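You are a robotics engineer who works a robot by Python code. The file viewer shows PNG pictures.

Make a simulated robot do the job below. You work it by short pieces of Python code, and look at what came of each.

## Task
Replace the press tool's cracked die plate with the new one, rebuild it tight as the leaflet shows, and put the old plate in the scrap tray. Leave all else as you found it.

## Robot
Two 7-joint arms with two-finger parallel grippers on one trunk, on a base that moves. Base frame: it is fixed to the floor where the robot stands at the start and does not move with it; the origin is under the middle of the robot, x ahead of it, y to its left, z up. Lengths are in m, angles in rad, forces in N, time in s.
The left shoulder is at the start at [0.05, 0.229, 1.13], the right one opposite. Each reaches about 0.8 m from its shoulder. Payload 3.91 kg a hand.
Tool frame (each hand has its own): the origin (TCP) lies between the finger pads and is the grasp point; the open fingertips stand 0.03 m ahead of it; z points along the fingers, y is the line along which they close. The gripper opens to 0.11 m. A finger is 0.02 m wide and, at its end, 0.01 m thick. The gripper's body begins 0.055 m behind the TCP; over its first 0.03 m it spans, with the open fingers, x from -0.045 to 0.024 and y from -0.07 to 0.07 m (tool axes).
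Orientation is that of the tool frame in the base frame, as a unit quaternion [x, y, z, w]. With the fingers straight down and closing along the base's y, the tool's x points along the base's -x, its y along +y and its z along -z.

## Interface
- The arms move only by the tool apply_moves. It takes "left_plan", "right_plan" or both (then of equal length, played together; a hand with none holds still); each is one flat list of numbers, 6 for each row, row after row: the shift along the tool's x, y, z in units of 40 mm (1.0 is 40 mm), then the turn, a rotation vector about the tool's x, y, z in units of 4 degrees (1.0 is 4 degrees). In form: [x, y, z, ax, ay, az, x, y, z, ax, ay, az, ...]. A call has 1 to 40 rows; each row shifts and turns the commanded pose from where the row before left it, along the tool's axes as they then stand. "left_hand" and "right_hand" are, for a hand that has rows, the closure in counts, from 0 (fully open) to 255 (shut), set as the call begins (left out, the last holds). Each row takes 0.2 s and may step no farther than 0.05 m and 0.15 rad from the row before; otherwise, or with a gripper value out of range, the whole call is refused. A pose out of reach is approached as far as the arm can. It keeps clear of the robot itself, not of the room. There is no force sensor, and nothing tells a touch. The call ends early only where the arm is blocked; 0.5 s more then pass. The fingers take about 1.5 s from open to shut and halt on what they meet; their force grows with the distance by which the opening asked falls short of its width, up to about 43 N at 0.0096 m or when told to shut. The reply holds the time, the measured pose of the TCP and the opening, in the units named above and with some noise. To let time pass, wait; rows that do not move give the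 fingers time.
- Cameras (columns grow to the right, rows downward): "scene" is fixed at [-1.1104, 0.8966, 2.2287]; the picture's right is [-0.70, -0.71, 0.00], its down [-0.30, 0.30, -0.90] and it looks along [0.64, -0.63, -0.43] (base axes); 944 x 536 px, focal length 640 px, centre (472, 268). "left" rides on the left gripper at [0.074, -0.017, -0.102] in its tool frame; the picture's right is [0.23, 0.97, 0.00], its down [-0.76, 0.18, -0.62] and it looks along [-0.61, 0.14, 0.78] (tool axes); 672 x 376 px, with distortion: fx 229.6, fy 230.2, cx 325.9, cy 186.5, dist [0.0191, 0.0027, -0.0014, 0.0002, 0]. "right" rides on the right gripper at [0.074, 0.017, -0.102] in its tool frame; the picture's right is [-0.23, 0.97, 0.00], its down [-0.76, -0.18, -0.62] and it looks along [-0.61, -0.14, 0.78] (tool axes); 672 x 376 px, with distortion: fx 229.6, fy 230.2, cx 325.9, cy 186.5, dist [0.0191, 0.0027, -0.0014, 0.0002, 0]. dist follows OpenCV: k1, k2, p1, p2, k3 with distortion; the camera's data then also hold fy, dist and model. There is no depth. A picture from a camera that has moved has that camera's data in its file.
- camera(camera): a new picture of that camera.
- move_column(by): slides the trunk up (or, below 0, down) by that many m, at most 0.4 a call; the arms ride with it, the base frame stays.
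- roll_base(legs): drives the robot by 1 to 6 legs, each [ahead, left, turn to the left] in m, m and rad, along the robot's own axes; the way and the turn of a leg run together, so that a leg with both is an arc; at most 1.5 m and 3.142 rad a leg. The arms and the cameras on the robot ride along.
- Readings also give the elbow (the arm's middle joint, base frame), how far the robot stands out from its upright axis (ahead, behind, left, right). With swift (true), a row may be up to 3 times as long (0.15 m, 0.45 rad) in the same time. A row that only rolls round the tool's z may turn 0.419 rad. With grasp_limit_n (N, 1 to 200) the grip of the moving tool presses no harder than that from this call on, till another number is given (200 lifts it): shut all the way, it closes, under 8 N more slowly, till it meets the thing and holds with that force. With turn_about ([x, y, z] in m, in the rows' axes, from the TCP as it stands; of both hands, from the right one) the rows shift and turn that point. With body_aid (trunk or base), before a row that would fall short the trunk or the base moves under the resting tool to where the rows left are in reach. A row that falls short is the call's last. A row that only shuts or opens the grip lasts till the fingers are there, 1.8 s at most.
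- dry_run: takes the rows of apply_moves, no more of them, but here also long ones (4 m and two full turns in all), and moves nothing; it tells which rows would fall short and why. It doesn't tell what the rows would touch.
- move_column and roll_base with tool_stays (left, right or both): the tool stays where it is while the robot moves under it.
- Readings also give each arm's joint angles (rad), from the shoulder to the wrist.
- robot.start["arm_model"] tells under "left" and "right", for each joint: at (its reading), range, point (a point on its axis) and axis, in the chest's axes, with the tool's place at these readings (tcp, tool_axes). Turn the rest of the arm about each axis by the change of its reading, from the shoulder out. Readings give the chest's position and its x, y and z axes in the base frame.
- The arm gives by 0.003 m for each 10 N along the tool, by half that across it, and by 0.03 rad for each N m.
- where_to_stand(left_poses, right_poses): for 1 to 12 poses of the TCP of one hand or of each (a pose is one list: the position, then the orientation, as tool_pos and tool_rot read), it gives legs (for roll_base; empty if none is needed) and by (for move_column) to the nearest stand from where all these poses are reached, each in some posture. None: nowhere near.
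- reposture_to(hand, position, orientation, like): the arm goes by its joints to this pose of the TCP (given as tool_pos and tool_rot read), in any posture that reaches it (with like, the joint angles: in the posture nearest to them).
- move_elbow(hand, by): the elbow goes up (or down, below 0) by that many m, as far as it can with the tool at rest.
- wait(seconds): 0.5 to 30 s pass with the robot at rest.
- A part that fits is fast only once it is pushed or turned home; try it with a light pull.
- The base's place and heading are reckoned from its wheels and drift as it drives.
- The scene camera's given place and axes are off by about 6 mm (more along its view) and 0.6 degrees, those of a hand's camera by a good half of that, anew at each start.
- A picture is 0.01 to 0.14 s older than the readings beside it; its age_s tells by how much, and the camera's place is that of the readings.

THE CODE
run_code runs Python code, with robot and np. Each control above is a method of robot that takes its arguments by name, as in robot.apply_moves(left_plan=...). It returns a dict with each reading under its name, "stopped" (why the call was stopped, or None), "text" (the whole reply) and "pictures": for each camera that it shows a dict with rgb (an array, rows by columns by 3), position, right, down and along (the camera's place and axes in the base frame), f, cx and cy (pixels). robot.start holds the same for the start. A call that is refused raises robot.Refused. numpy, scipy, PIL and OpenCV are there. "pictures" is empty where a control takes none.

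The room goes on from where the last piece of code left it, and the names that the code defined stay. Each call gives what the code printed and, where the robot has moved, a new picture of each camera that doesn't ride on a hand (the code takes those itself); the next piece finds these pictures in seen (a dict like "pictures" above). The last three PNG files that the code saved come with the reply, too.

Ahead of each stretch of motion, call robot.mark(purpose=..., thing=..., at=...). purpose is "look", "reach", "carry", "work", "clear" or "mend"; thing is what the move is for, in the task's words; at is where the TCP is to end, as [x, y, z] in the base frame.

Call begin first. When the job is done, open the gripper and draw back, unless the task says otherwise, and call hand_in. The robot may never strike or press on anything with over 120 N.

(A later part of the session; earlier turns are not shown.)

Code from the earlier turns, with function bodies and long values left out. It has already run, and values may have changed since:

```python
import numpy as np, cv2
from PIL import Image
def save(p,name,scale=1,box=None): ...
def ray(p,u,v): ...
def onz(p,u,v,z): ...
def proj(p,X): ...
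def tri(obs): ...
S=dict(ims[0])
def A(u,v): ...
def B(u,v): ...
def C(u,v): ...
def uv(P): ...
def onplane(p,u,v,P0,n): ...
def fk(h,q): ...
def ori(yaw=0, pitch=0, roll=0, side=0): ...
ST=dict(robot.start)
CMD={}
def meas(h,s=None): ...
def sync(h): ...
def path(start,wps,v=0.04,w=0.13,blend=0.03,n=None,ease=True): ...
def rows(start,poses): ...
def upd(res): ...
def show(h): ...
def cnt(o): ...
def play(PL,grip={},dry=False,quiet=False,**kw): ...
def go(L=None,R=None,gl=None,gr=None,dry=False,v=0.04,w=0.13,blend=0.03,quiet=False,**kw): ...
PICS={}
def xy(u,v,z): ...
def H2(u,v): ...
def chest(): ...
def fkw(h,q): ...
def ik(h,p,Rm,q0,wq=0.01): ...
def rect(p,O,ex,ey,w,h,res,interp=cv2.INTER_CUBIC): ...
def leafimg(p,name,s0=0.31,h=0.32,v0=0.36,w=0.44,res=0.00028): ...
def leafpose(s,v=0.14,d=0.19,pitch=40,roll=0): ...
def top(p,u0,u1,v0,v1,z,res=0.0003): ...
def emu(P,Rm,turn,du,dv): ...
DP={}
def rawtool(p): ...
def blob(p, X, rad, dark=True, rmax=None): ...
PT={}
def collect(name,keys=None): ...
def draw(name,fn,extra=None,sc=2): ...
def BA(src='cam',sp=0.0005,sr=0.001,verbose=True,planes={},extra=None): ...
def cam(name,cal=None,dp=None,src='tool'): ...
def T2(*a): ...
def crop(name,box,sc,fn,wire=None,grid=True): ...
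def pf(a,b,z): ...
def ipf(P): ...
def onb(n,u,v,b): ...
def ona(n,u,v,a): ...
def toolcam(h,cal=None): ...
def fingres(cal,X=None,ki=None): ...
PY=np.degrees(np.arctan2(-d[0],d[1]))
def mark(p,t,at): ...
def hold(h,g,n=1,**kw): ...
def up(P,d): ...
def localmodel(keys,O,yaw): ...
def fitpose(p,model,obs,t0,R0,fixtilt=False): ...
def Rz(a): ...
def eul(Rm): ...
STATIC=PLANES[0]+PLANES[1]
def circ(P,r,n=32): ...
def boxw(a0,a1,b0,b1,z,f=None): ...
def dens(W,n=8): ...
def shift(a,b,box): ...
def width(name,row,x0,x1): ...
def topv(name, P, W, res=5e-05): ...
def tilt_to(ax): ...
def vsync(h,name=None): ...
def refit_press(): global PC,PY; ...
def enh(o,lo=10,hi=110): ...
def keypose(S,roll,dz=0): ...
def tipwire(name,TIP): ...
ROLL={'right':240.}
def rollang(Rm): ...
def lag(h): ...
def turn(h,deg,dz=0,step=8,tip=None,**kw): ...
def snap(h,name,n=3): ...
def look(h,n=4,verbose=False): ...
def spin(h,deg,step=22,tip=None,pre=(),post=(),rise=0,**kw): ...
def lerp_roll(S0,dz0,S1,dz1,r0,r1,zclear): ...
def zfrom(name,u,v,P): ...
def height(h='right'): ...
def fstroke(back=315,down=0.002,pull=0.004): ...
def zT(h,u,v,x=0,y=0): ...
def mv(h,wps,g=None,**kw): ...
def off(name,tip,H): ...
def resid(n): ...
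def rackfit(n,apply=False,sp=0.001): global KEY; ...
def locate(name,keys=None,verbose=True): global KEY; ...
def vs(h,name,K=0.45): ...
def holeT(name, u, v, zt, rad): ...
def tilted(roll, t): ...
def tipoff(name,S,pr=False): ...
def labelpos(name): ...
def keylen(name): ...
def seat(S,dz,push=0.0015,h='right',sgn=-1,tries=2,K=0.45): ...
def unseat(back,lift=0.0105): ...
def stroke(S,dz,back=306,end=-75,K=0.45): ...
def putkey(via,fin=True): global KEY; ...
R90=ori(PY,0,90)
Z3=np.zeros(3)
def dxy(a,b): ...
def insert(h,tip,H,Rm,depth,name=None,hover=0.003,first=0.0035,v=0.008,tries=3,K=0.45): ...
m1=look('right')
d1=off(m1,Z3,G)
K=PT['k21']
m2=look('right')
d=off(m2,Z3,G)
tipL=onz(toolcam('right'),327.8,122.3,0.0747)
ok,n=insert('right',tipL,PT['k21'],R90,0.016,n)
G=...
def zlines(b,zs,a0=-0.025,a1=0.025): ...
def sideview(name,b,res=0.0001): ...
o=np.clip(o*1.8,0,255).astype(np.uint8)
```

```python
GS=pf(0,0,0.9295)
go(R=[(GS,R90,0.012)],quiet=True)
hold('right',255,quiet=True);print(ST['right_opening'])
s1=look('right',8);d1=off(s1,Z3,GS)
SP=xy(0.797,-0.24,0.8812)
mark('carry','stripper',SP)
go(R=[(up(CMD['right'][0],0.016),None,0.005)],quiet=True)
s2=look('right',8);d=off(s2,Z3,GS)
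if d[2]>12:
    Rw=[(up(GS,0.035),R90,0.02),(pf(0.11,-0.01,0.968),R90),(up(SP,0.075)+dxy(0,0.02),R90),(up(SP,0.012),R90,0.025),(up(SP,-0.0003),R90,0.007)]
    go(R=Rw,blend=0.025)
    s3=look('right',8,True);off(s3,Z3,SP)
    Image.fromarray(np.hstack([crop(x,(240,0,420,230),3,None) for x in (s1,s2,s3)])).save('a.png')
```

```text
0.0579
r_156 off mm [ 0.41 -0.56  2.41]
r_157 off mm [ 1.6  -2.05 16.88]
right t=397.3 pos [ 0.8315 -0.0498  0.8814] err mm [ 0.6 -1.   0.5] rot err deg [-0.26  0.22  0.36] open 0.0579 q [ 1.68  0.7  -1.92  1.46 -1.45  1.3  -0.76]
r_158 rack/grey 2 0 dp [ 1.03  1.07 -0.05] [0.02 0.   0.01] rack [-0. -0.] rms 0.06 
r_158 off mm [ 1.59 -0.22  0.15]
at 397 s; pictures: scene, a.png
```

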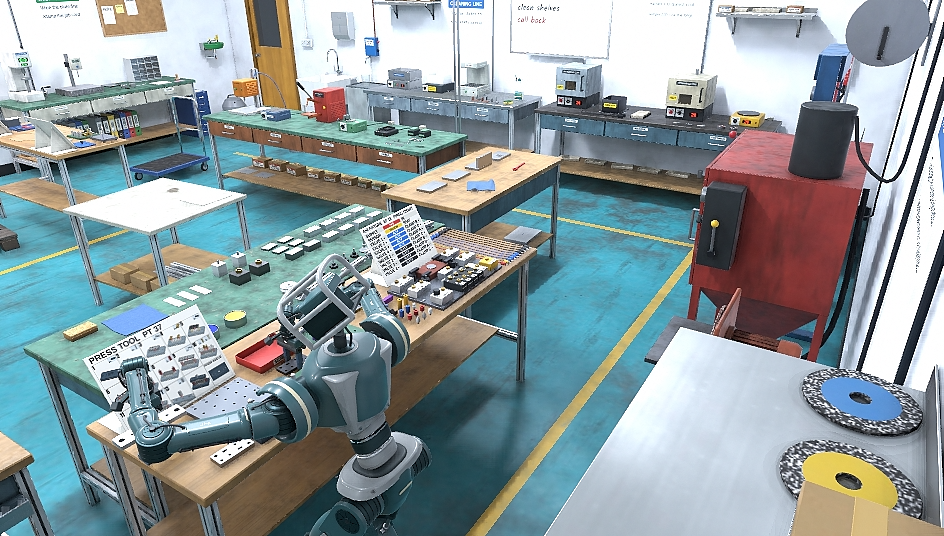

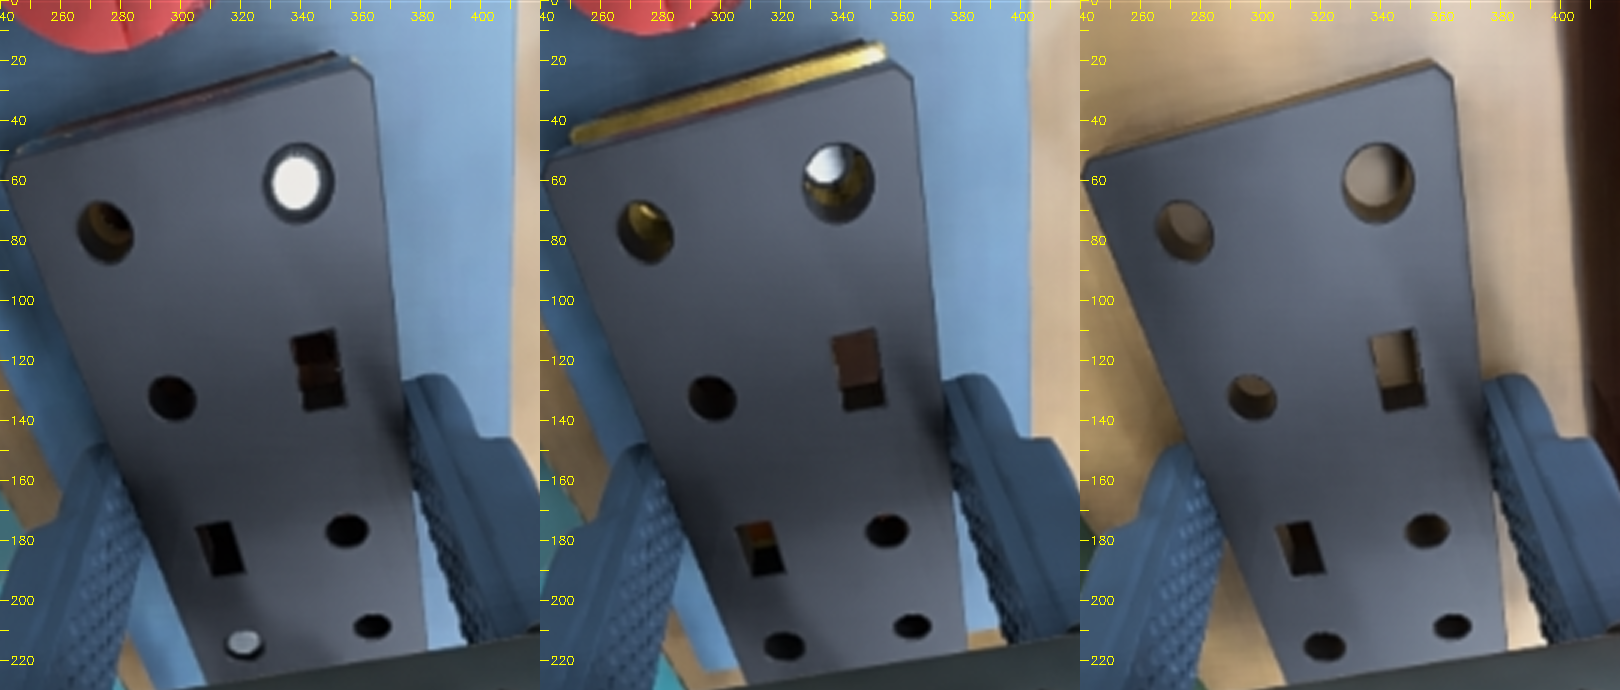

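```python
mark('clear','stripper',up(SP,0.05))
hold('right',cnt(0.076),quiet=True)
s4=look('right',6);SPARK=(cam(s4)['T'],CMD['right'],s4)
G=pf(0,0.046,0.918)
Rw=[(up(SP,0.05),R90),(pf(0.1,-0.08,1.03),R90),(pf(0.0,0.03,1.035),R90)]
mark('reach','spacer (left)',G)
go(R=Rw,blend=0.04,quiet=True)
m=look('right',10,True);vs('right',m,0.6)
crop(m,(260,20,420,180),6,'a.png',[circ(pf(s*0.016,s*0.049,0.908),.004) for s in (1,-1)]+[circ(pf(-s*0.016,s*0.049,0.897),.0043) for s in (1,-1)]+[dens(boxw(-.029,.029,s*.037,s*.061,0.897)) for s in (1,-1)]);PICS['open0']=PICS[m];DP['open0']=DP[m]
```

```text
r_160 rack/grey 0 10 dp [0.94 0.92 1.05] [ 0.01 -0.04 -0.03] rack [0. 0.] rms 0.04
at 401 s; pictures: scene, a.png
```

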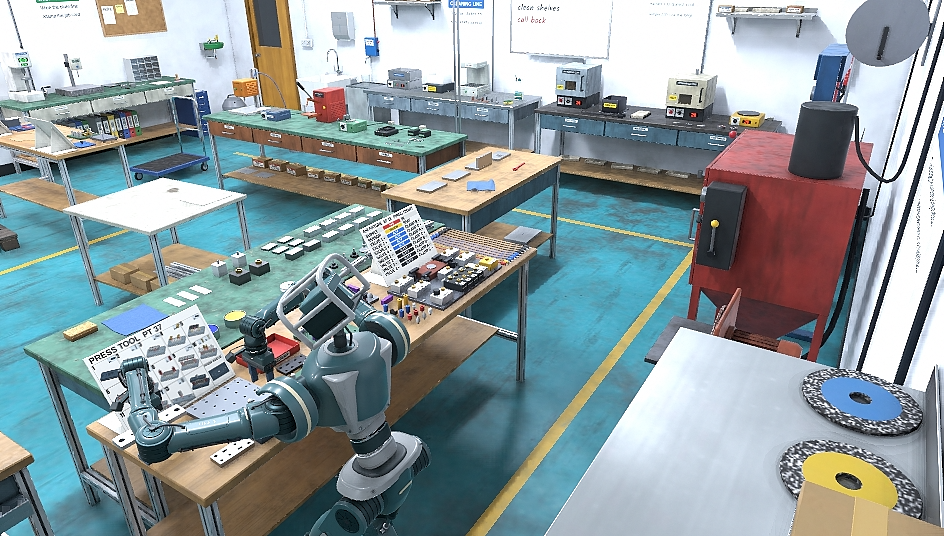

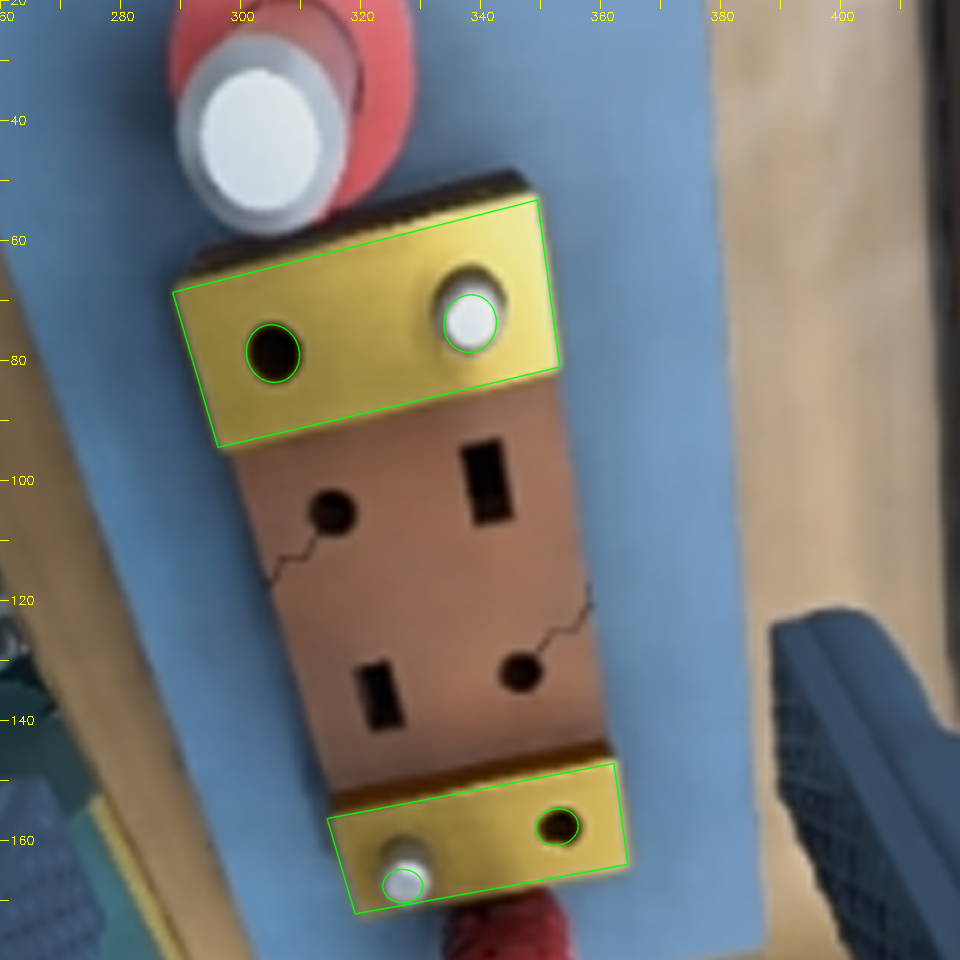

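```python
go(R=[(up(G,0.075),R90,0.03),(up(G,0.02),R90,0.025)],quiet=True,blend=0.01)
m=look('right');off(m,Z3,G);vs('right',m)
go(R=[(G,R90,0.01)],quiet=True)
m=look('right',4,True);off(m,Z3,G)
hold('right',255,quiet=True);print(ST['right_opening'])
a1=look('right',8);d1=off(a1,Z3,G);GAL=G
AP=xy(0.797,-0.125,0.8485+0.033+d1[2]/2000)
mark('carry','spacer (left)',AP)
go(R=[(up(CMD['right'][0],0.027),None,0.006)],quiet=True)
a2=look('right',8);d=off(a2,Z3,G)
if d[2]>22:
    Rw=[(up(G,0.05),R90,0.02),(pf(0.1,0.02,0.975),R90),(up(AP,0.06)+dxy(0,0.02),R90),(up(AP,0.012),R90,0.025),(up(AP,-0.0003),R90,0.007)]
    go(R=Rw,blend=0.02)
    a3=look('right',8,True);off(a3,Z3,AP)
    Image.fromarray(np.hstack([crop(x,(250,40,420,220),3.5,None) for x in (a1,a2,a3)])).save('a.png')
```

```text
r_161 off mm [-0.02 -0.71 20.23]
r_162 rack/grey 0 6 dp [ 1.35  0.73 -1.03] [ 0.07  0.11 -0.01] rack [0. 0.] rms 0.05 
r_162 off mm [-0.3   0.62 -0.93]
0.0579
r_163 off mm [ 0.06  0.89 -1.31]
r_164 off mm [ 0.36 -1.8  15.35]
at 406 s; pictures: scene
```

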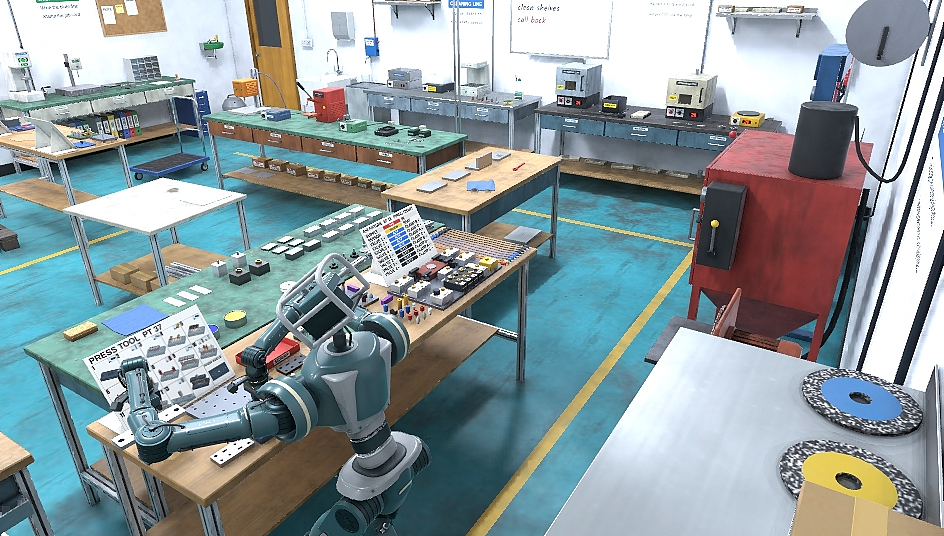

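```python
show('right');print(eul(cam(a2)['T'][1]@R90.T))
Image.fromarray(np.hstack([crop(x,(250,40,420,230),4.5,None) for x in (a1,a2)])).save('a.png')
```

```text
right t=406.0 pos [0.5791 0.2007 0.933 ] err mm [  0.5  -3.2 -12. ] rot err deg [-0.35  0.3   0.28] open 0.0582 q [ 1.84  0.03 -1.84  1.77 -1.34  1.27  0.18]
[-0.33  0.31  0.1 ]
at 406 s; pictures: a.png
```

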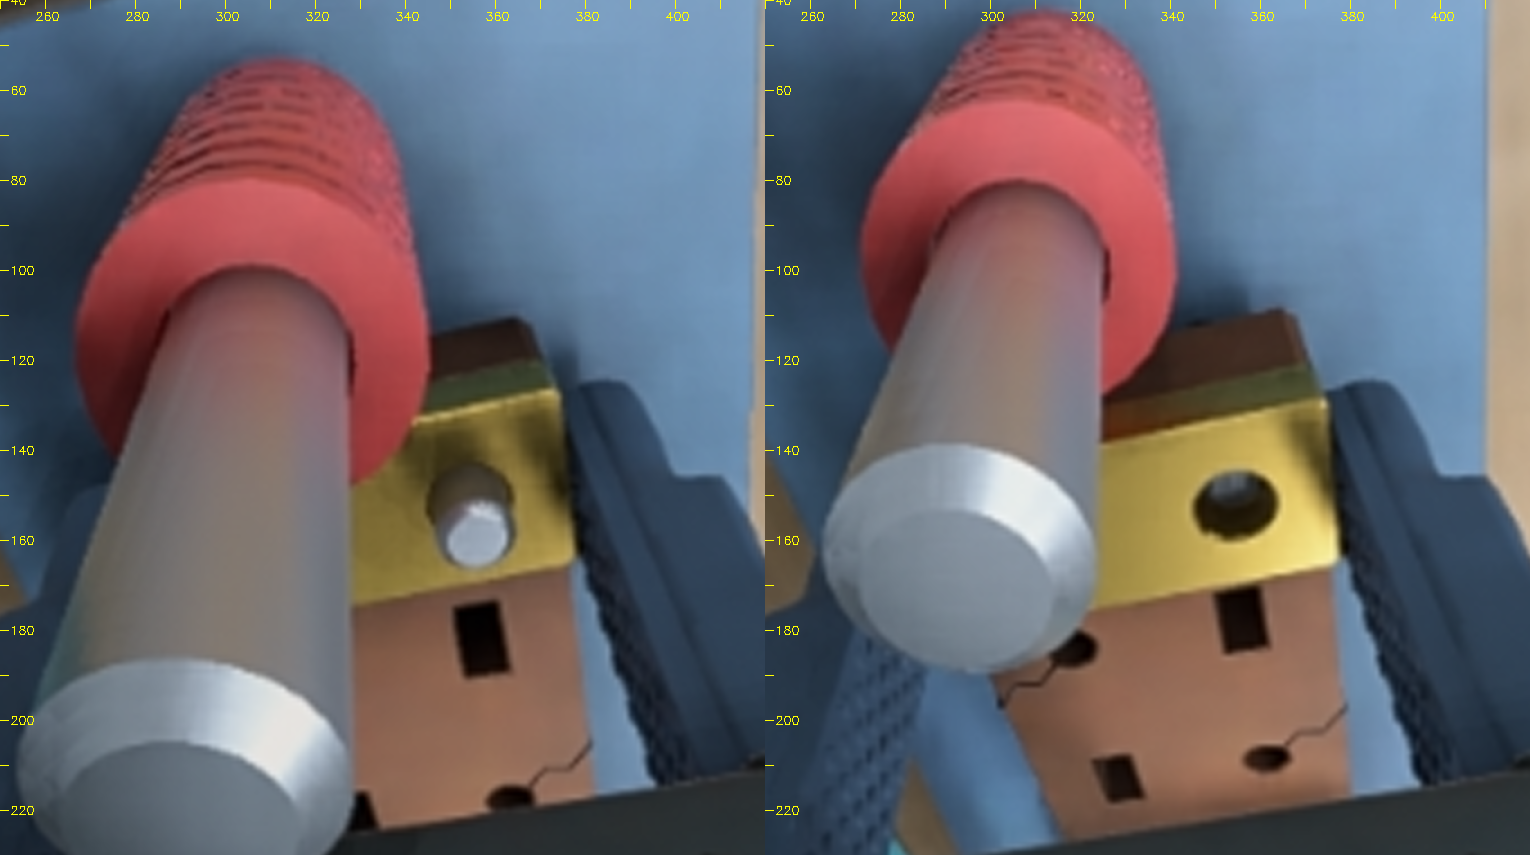

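```python
mark('mend','spacer (left)',G)
go(R=[(up(G,-0.0005),R90,0.006)],quiet=True)
m=look('right');off(m,Z3,G)
hold('right',cnt(0.068),quiet=True)
G2=up(G,0.0032)
go(R=[(G2,R90,0.005)],quiet=True)
m=look('right',8);off(m,Z3,G2)
Image.fromarray(np.hstack([crop(x,(300,90,420,230),5,None) for x in ('r_162',m)])).save('a.png')
```

```text
r_165 off mm [0.22 1.06 0.64]
r_166 off mm [-0.11  1.04 -1.41]
at 409 s; pictures: scene, a.png
```

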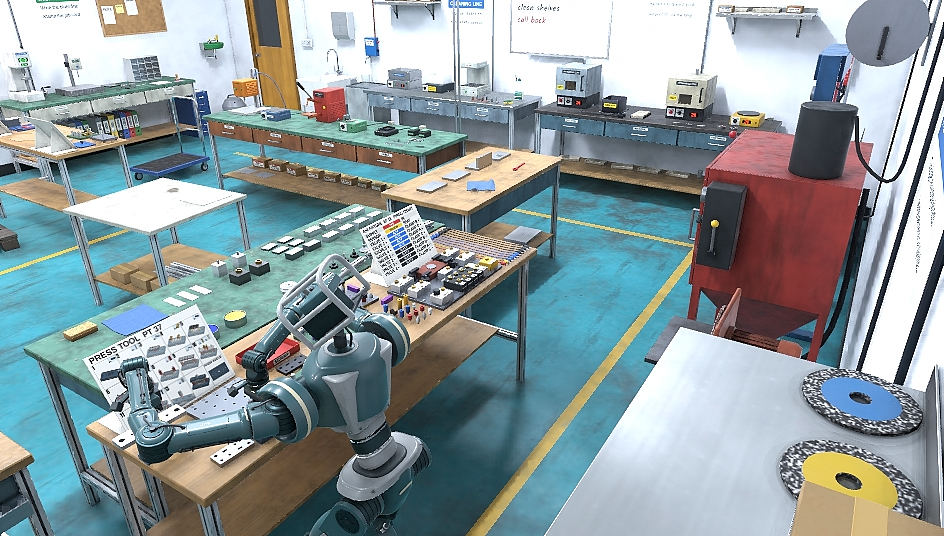

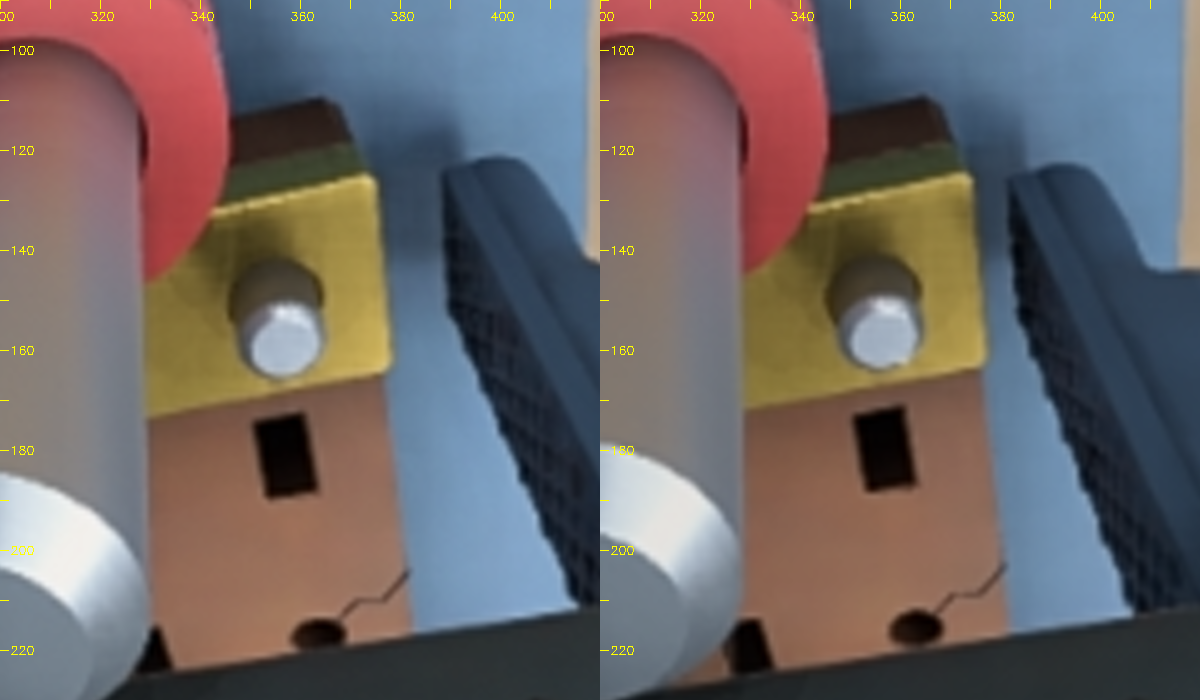

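```python
print(ipf(tri([(cam(m),356.2,179.7),(cam('open0'),341,100.3)])[0]),ipf(tri([(cam(m),363.3,215.7),(cam('open0'),346.8,132.2)])[0]),'dowel',ipf(tri([(cam(m),356,157.3),(cam('open0'),338.4,73.7)])[0]),'spacer corner',ipf(tri([(cam(m),374.3,125),(cam('open0'),349.5,51.8)])[0]))
print(zfrom(m,363.3,215.7,pf(0.014,-0.019,0)),zfrom('open0',346.8,132.2,pf(0.014,-0.019,0)))
hold('right',255,quiet=True);print(ST['right_opening'])
a1=look('right',8);d1=off(a1,Z3,G2);GAL=G2
AP=xy(0.797,-0.125,0.8485+(cam(a1)['T'][0][2]-0.8855))
mark('carry','spacer (left)',AP)
go(R=[(up(CMD['right'][0],0.008),None,0.005)],quiet=True)
a2=look('right',8);d=off(a2,Z3,G2)
Image.fromarray(np.hstack([crop(x,(300,90,420,230),4,None) for x in (a1,a2)])).save('a.png')
```

```text
[0.014  0.0182 0.8869] [ 0.0143 -0.0191  0.8874] dowel [0.0162 0.0487 0.9062] spacer corner [0.0291 0.0624 0.8988]
(np.float64(0.8874487282837014), array([0.3597, 0.0565])) (np.float64(0.8875584114058168), array([0.2103, 0.0288]))
0.0579
r_167 off mm [ 0.36  1.2  -1.11]
r_168 off mm [0.09 0.87 4.21]
at 411 s; pictures: scene, a.png
```

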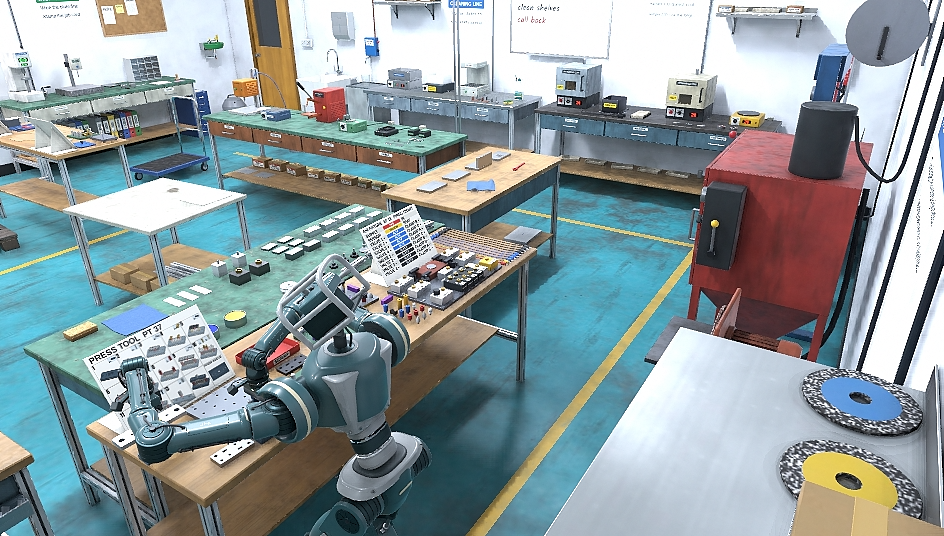

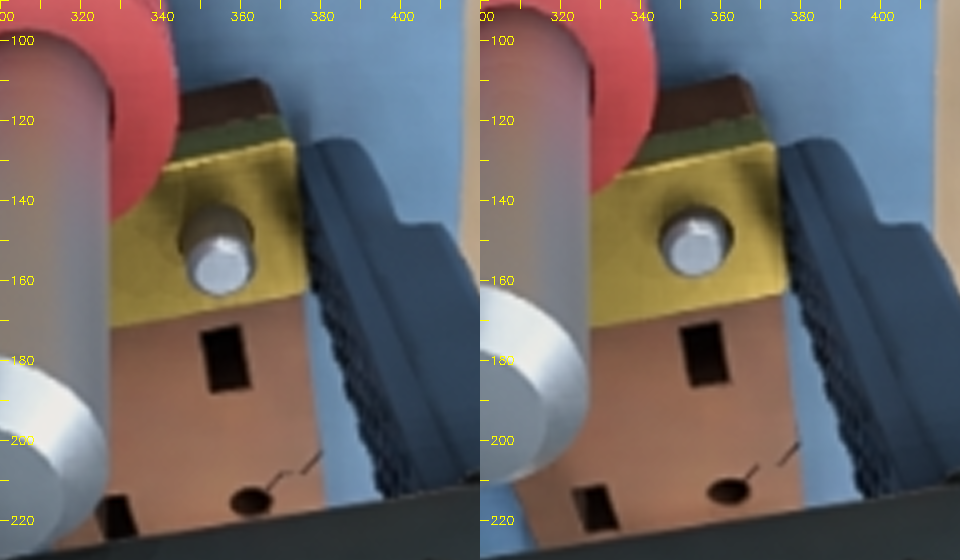

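```python
tc=toolcam('right')
def onyT(u,v,y): return onplane(tc,u,v,np.array([0,y,0]),np.array([0,1.,0]))
def onxT(u,v,x): return onplane(tc,u,v,np.array([x,0,0]),np.array([1.,0,0]))
tp,Rt=cam(a1)['T'];xe=(Rt.T@(pf(0.02,0.0615,0.89)-tp))[0];print('end face x',xe,'TCP z',tp[2])
o=np.hstack([crop(x,(345,100,395,170),14,None) for x in (a1,a2)]);Image.fromarray(np.clip(o*1.4,0,255).astype(np.uint8)).save('a.png')
print([onxT(360,v,xe)[2].round(4) for v in (110,121,128)])
print(proj(tc,[[0.0096,0.029,0.03],[0.0096,0.029,0.033],[-0.0096,0.029,0.03]]))
```

```text
end face x 0.014219490715256413 TCP z 0.9200892719120042
[np.float64(0.0494), np.float64(0.0326), np.float64(0.0233)]
[[372.3867 127.6261]
 [371.6187 125.5275]
 [375.2564 154.8657]]
at 411 s; pictures: a.png
```

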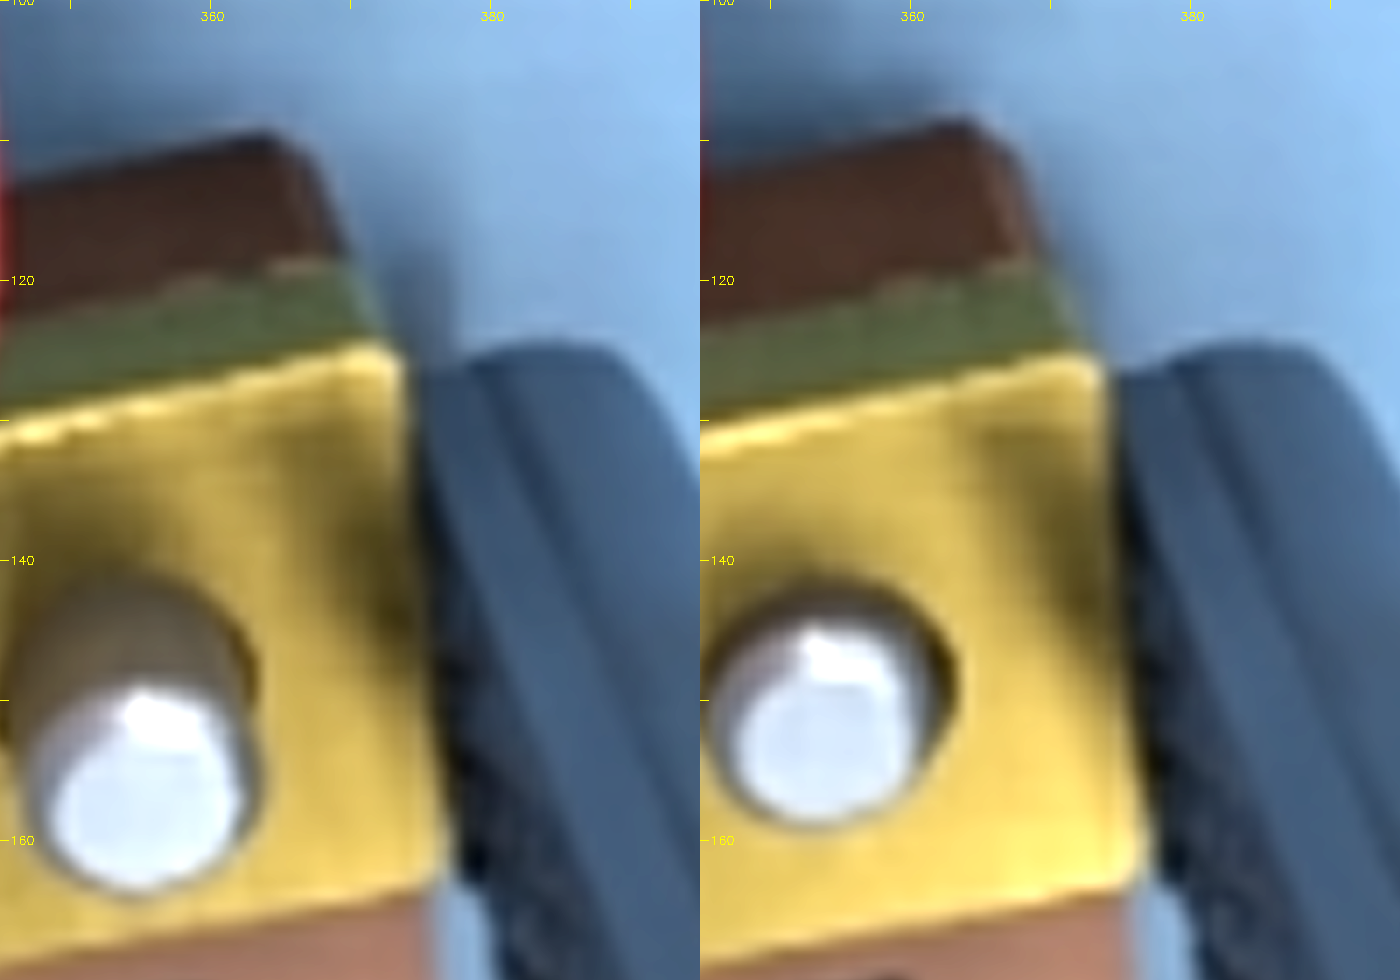

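```python
mark('mend','spacer (left)',up(G2,0.003))
go(R=[(up(G2,-0.001),R90,0.006)],quiet=True)
hold('right',cnt(0.066),quiet=True)
G3=up(G2,0.0028)
go(R=[(G3,R90,0.005)],quiet=True)
m=look('right',4);d=off(m,Z3,G3)
hold('right',255,quiet=True);print(ST['right_opening'])
a1=look('right',8);d1=off(a1,Z3,G3);GAL=G3
go(R=[(up(CMD['right'][0],0.008),None,0.005)],quiet=True)
a2=look('right',8);d=off(a2,Z3,G3)
Image.fromarray(np.hstack([crop(x,(300,90,420,230),4,None) for x in (a1,a2)])).save('a.png')
```

```text
r_169 off mm [ 1.24  1.12 -0.35]
0.0576
r_170 off mm [ 0.75  1.05 -0.41]
r_171 off mm [0.54 0.38 7.16]
at 415 s; pictures: scene, a.png
```

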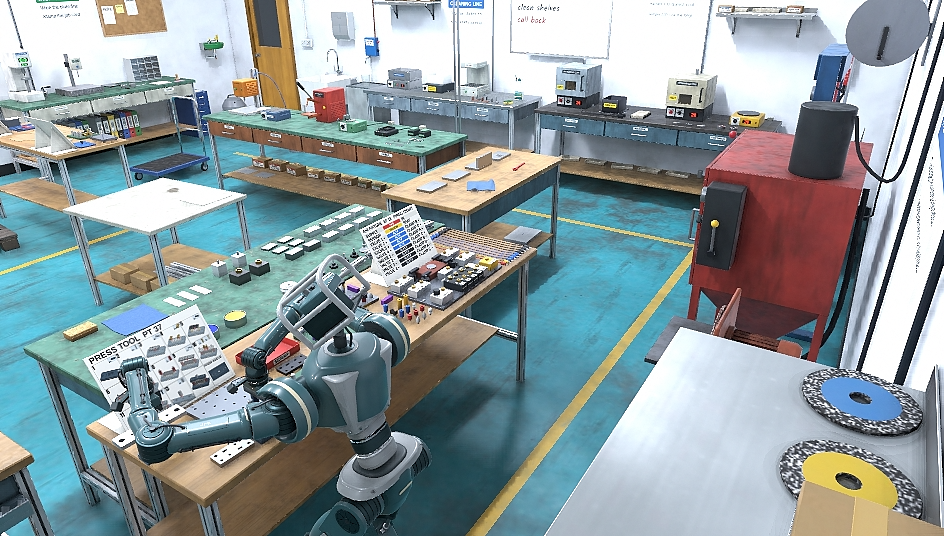

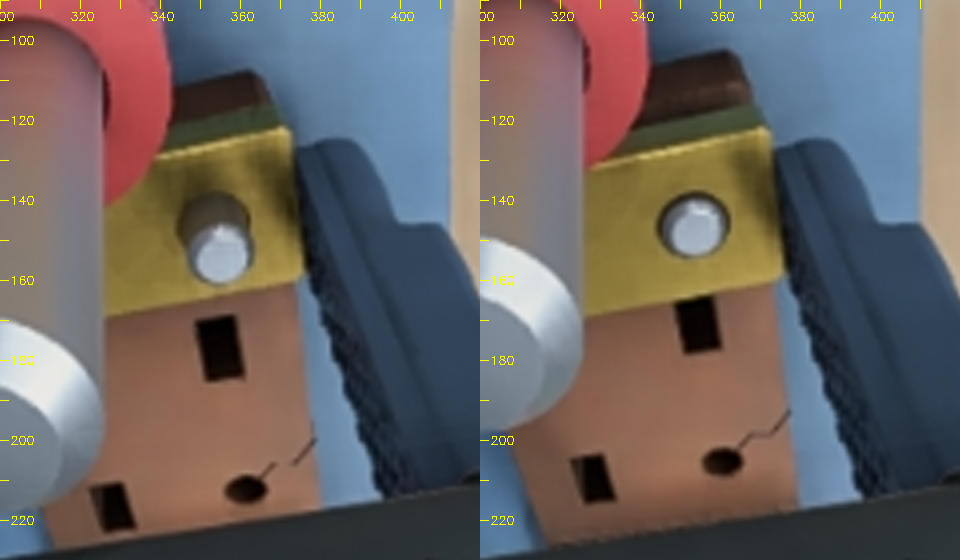

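```python
AP=xy(0.797,-0.125,0.8848)
mark('carry','spacer (left)',AP)
p=CMD['right'][0]
Rw=[(up(p,0.018),R90,0.007),(up(p,0.04),R90,0.02),(pf(0.1,0.02,0.98),R90),(up(AP,0.06)+dxy(0,0.02),R90),(up(AP,0.012),R90,0.025),(up(AP,-0.0008),R90,0.007)]
go(R=Rw,blend=0.015)
a3=look('right',8,True);off(a3,Z3,AP)
mark('clear','spacer (left)',up(AP,0.05))
hold('right',cnt(0.074),quiet=True)
a4=look('right',8);APARK=(cam(a4)['T'],CMD['right'],a4)
Image.fromarray(np.hstack([crop(x,(250,90,420,200),4,None) for x in (a3,a4)])).save('a.png')
G=pf(0,-0.047,0.9238);RM90=ori(PY,0,-90)
Rw=[(up(AP,0.05),R90),(pf(0.12,-0.08,1.03),ori(PY,0,40)),(pf(0.03,-0.04,1.045),ori(PY,0,-50)),(pf(0.0,-0.04,1.03),RM90),(up(G,0.06),RM90),(up(G,0.02),RM90,0.02)]
go(R=Rw,dry=True,w=0.25)
```

```text
right t=418.2 pos [0.8037 0.0619 0.8838] err mm [-0.6 -1.2 -0.2] rot err deg [-0.11  0.4   0.12] open 0.0001 q [ 1.68  0.42 -1.94  1.38 -1.4   1.27 -0.57]
no holes seen in r_172
r_172 off mm [-0.76 -1.1  -1.  ]
no holes seen in r_173
18 rows: every row is in reach
at 420 s; pictures: scene, a.png
```

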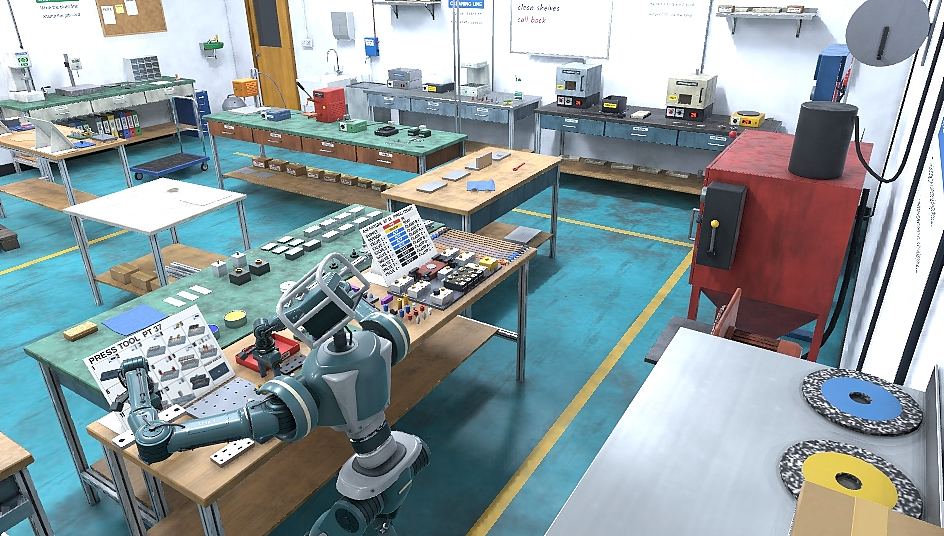

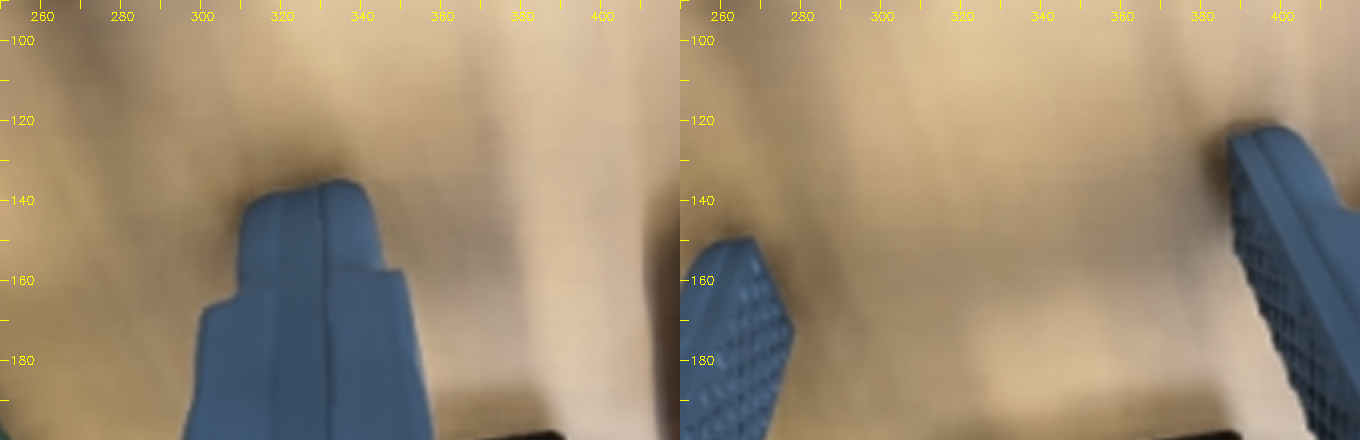

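```python
snap('scene','s5',10);crop('s5',(180,340,330,450),9,'a.png')
nl=look('left',6);crop(nl,(0,0,672,260),2,'b.png');crop(a4,(0,0,672,260),2,'c.png')
```

```text
no holes seen in l_174
at 420 s; pictures: a.png, b.png, c.png
```

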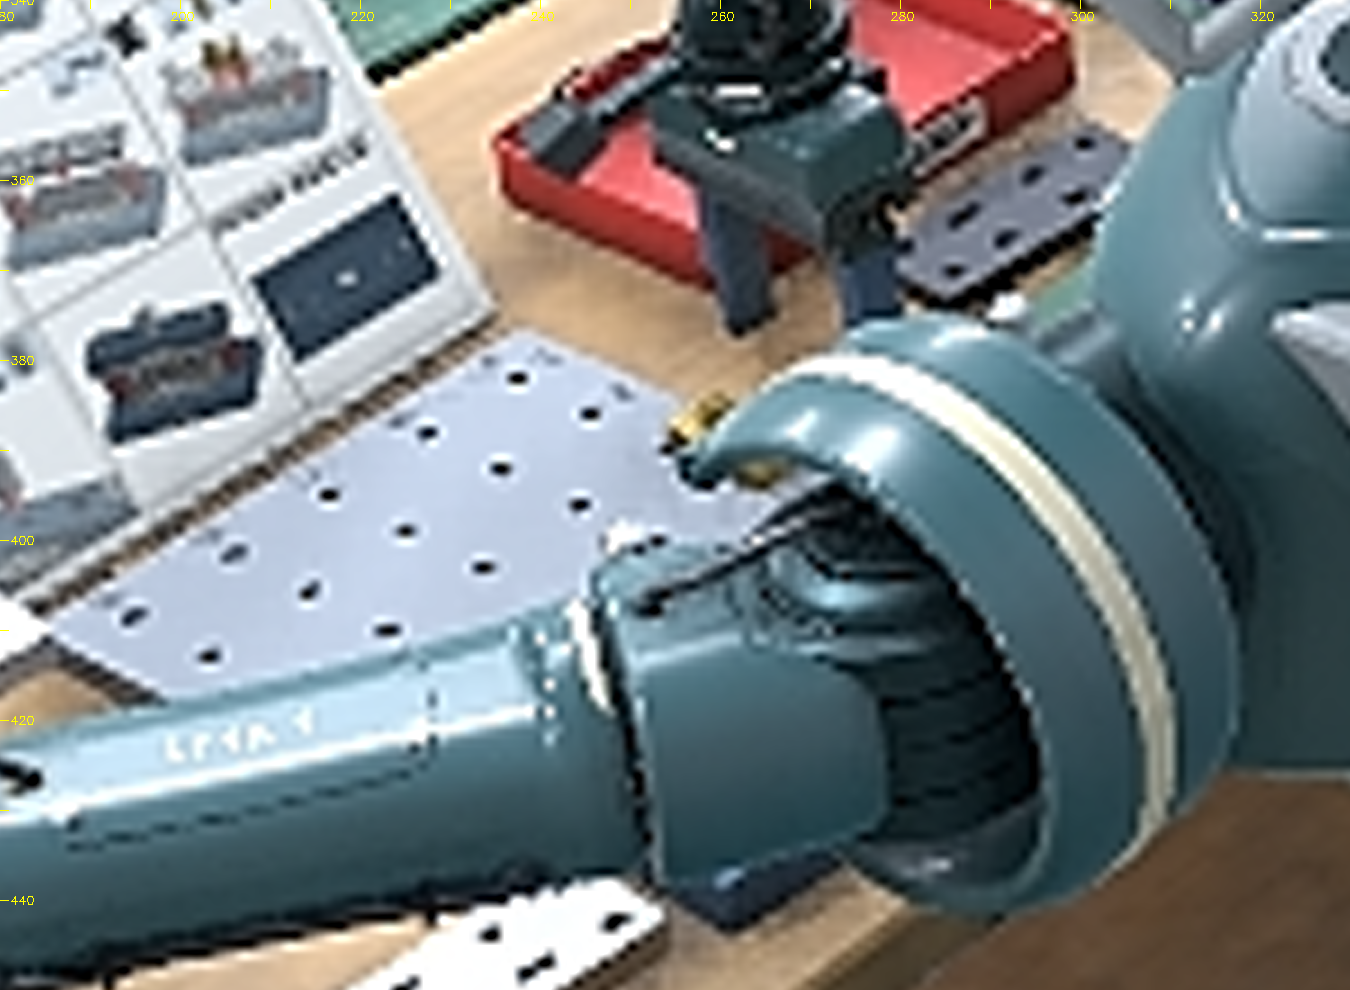

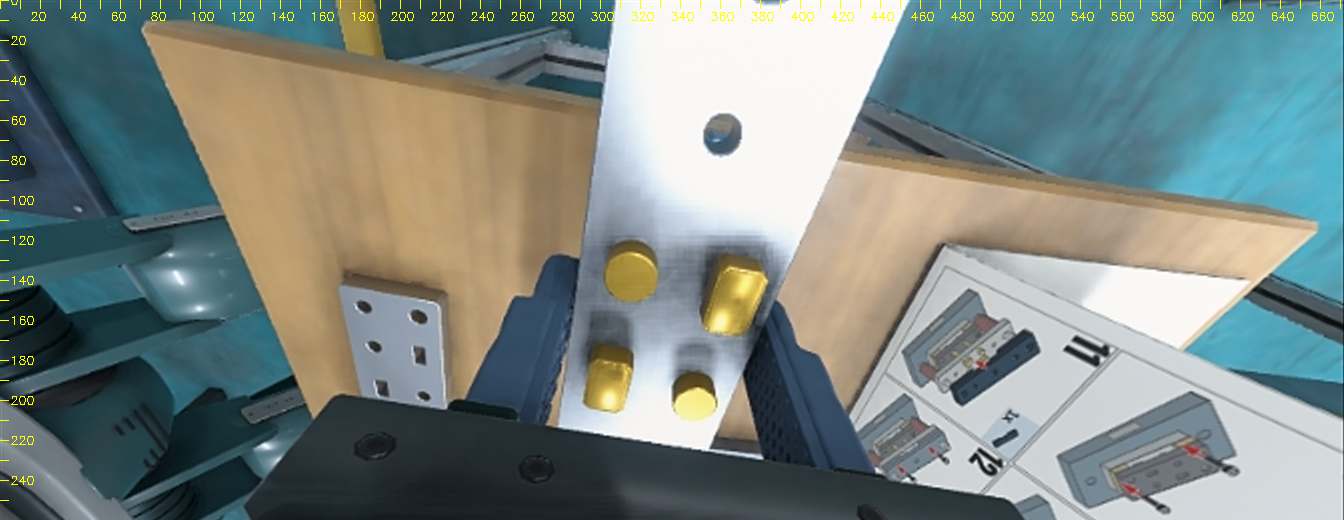

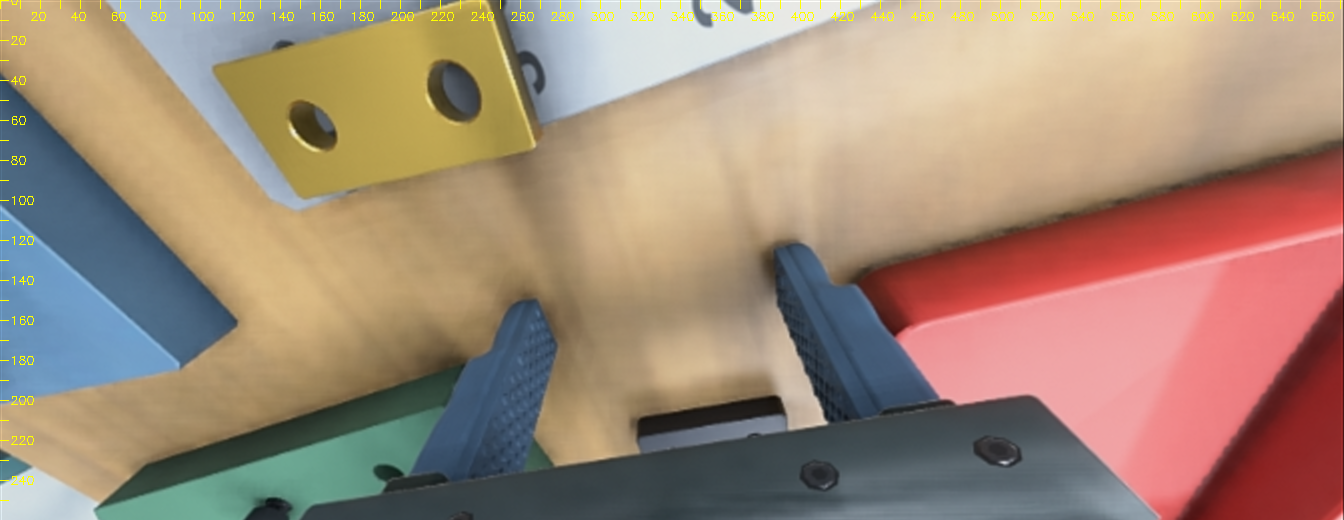

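```python
STATIC=[k for k in STATIC if k not in('A4','A3')]
G=pf(0,-0.047,0.9218)
Rw=[(up(AP,0.055),R90),(pf(0.13,-0.08,1.03),ori(PY,0,40)),(pf(0.03,-0.04,1.045),ori(PY,0,-50)),(pf(0.0,-0.04,1.03),RM90)]
mark('reach','spacer (right)',G)
go(R=Rw,w=0.25,swift=True,blend=0.03);ROLL['right']=-90
m=look('right',10,True);vs('right',m,0.6);PICS['open1']=PICS[m];DP['open1']=DP[m]
crop(m,(100,0,440,200),4,'a.png',[circ(pf(s*0.016,s*0.049,0.907),.004) for s in (1,-1)]+[circ(pf(-s*0.016,s*0.049,z),.0043) for s,z in ((1,0.8873),(-1,0.8975))]+[dens(boxw(-.029,.029,-.0365,-.0615,0.8975))])
```

```text
right t=423.0 pos [0.5909 0.1176 1.0314] err mm [-1.5 -1.4  1.4] rot err deg [ 0.09 -0.07  0.36] open 0.0747 q [ 1.81  0.35 -1.5   1.98 -1.31  1.61 -2.99]
r_175 rack/grey 0 13 dp [ 0.66 -1.05 -1.14] [-0.04  0.14  0.04] rack [0. 0.] rms 0.06
at 423 s; pictures: scene, a.png
```

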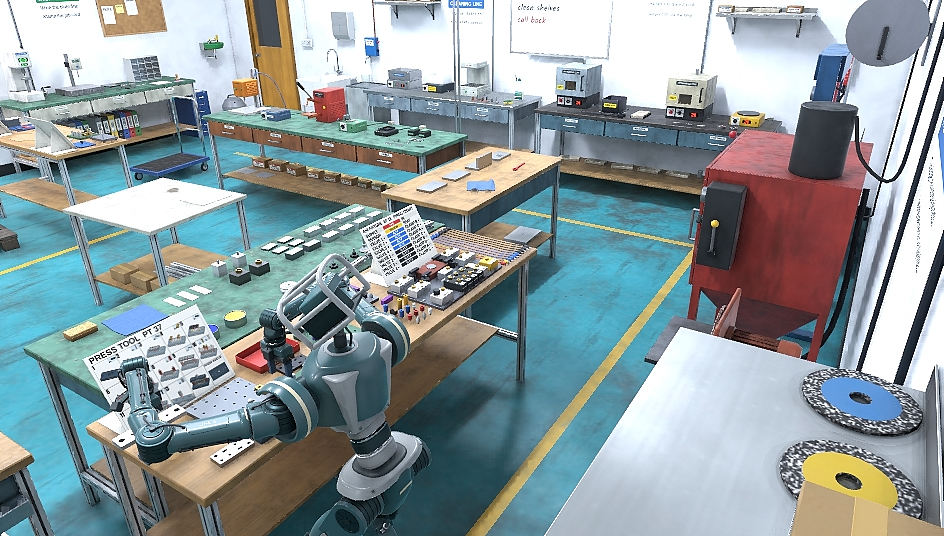

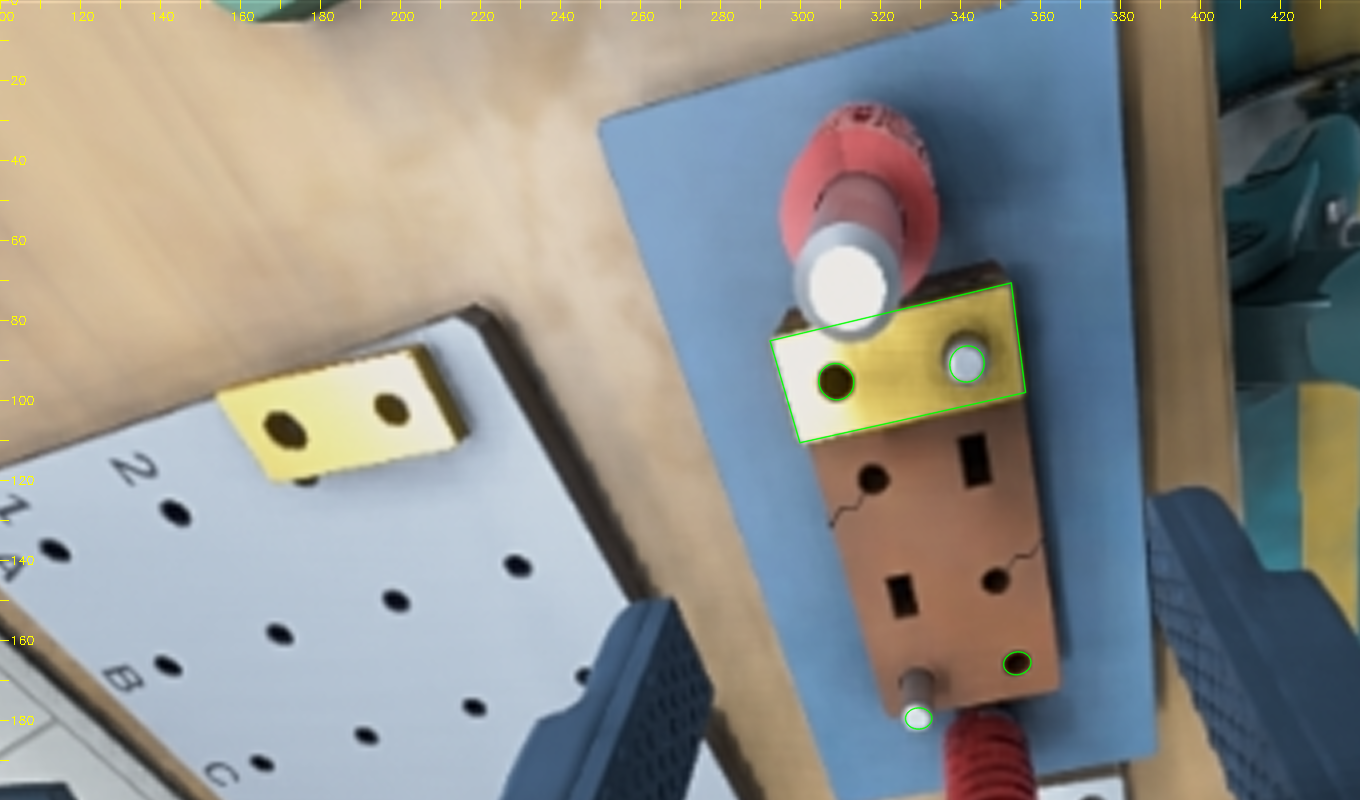

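```python
def tblob(views,P,rad):
    P=np.array(P)
    for it in range(2):
        o=[]
        for v_ in views:
            b=blob(cam(v_),P,rad)
            if b is not None: o.append((cam(v_),*b[0]))
        if len(o)<2: return None
        P,e=tri(o)
    return ipf(P),np.round(np.array(e)*1000,2)
V=('open0','open1')
print('spacer hole',tblob(V,pf(0.016,-0.049,0.8975),0.0043));print('die',tblob(V,pf(0.014,-0.019,0.887),0.0043),tblob(V,pf(-0.014,0.019,0.887),0.0043))
print('dowels',ipf(tri([(cam('open0'),338.4,73.7),(cam('open1'),329.5,179.6)])[0]),ipf(tri([(cam('open0'),327.4,167.7),(cam('open1'),341.6,90.8)])[0]))
print('base corner',ipf(tri([(cam('open0'),387,178.5),(cam('open1'),249.5,30)])[0]))
print('dropped',[uv(tri([(cam(a4),*x),(cam('open1'),*y)])[0]) for x,y in (((227.5,45.5),(171.3,107.6)),((156.5,63),(197.8,102.3)))],PT['B4'][2])
go(R=[(up(G,0.06),RM90,0.03),(up(G,0.015),RM90,0.02)],blend=0.01)
m=look('right',4,True);off(m,Z3,G);vs('right',m)
go(R=[(G,RM90,0.008)],quiet=True)
m=look('right',8,True);off(m,Z3,G)
```

```text
spacer hole (array([ 0.0164, -0.0489,  0.8974]), array([0.35, 0.35]))
die (array([ 0.0142, -0.0191,  0.8872]), array([0.04, 0.04])) (array([-0.0139,  0.0189,  0.8874]), array([0.1, 0.1]))
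dowels [0.0161 0.049  0.9072] [-0.0158 -0.0494  0.9077]
base corner [ 0.0584 -0.1095  0.8721]
dropped [array([ 0.7748, -0.0556,  0.8727]), array([ 0.7428, -0.0527,  0.873 ])] 0.8627170419973524
right t=424.4 pos [0.5941 0.1117 0.9362] err mm [ 0.6 -0.4 -0.6] rot err deg [-0.17  0.15 -0.29] open 0.0747 q [ 1.64  0.36 -1.66  2.04 -1.54  1.49 -2.95]
r_176 rack/grey 0 9 dp [ 0.02 -0.79 -0.27] [-0.    0.02  0.  ] rack [0. 0.] rms 0.04 
r_176 off mm [ 0.4  -1.23 14.13]
r_177 rack/grey 0 7 dp [1.53 0.14 0.11] [ 0.02  0.05 -0.  ] rack [0. 0.] rms 0.07 
r_177 off mm [0.78 0.46 0.01]
at 425 s; pictures: scene
```

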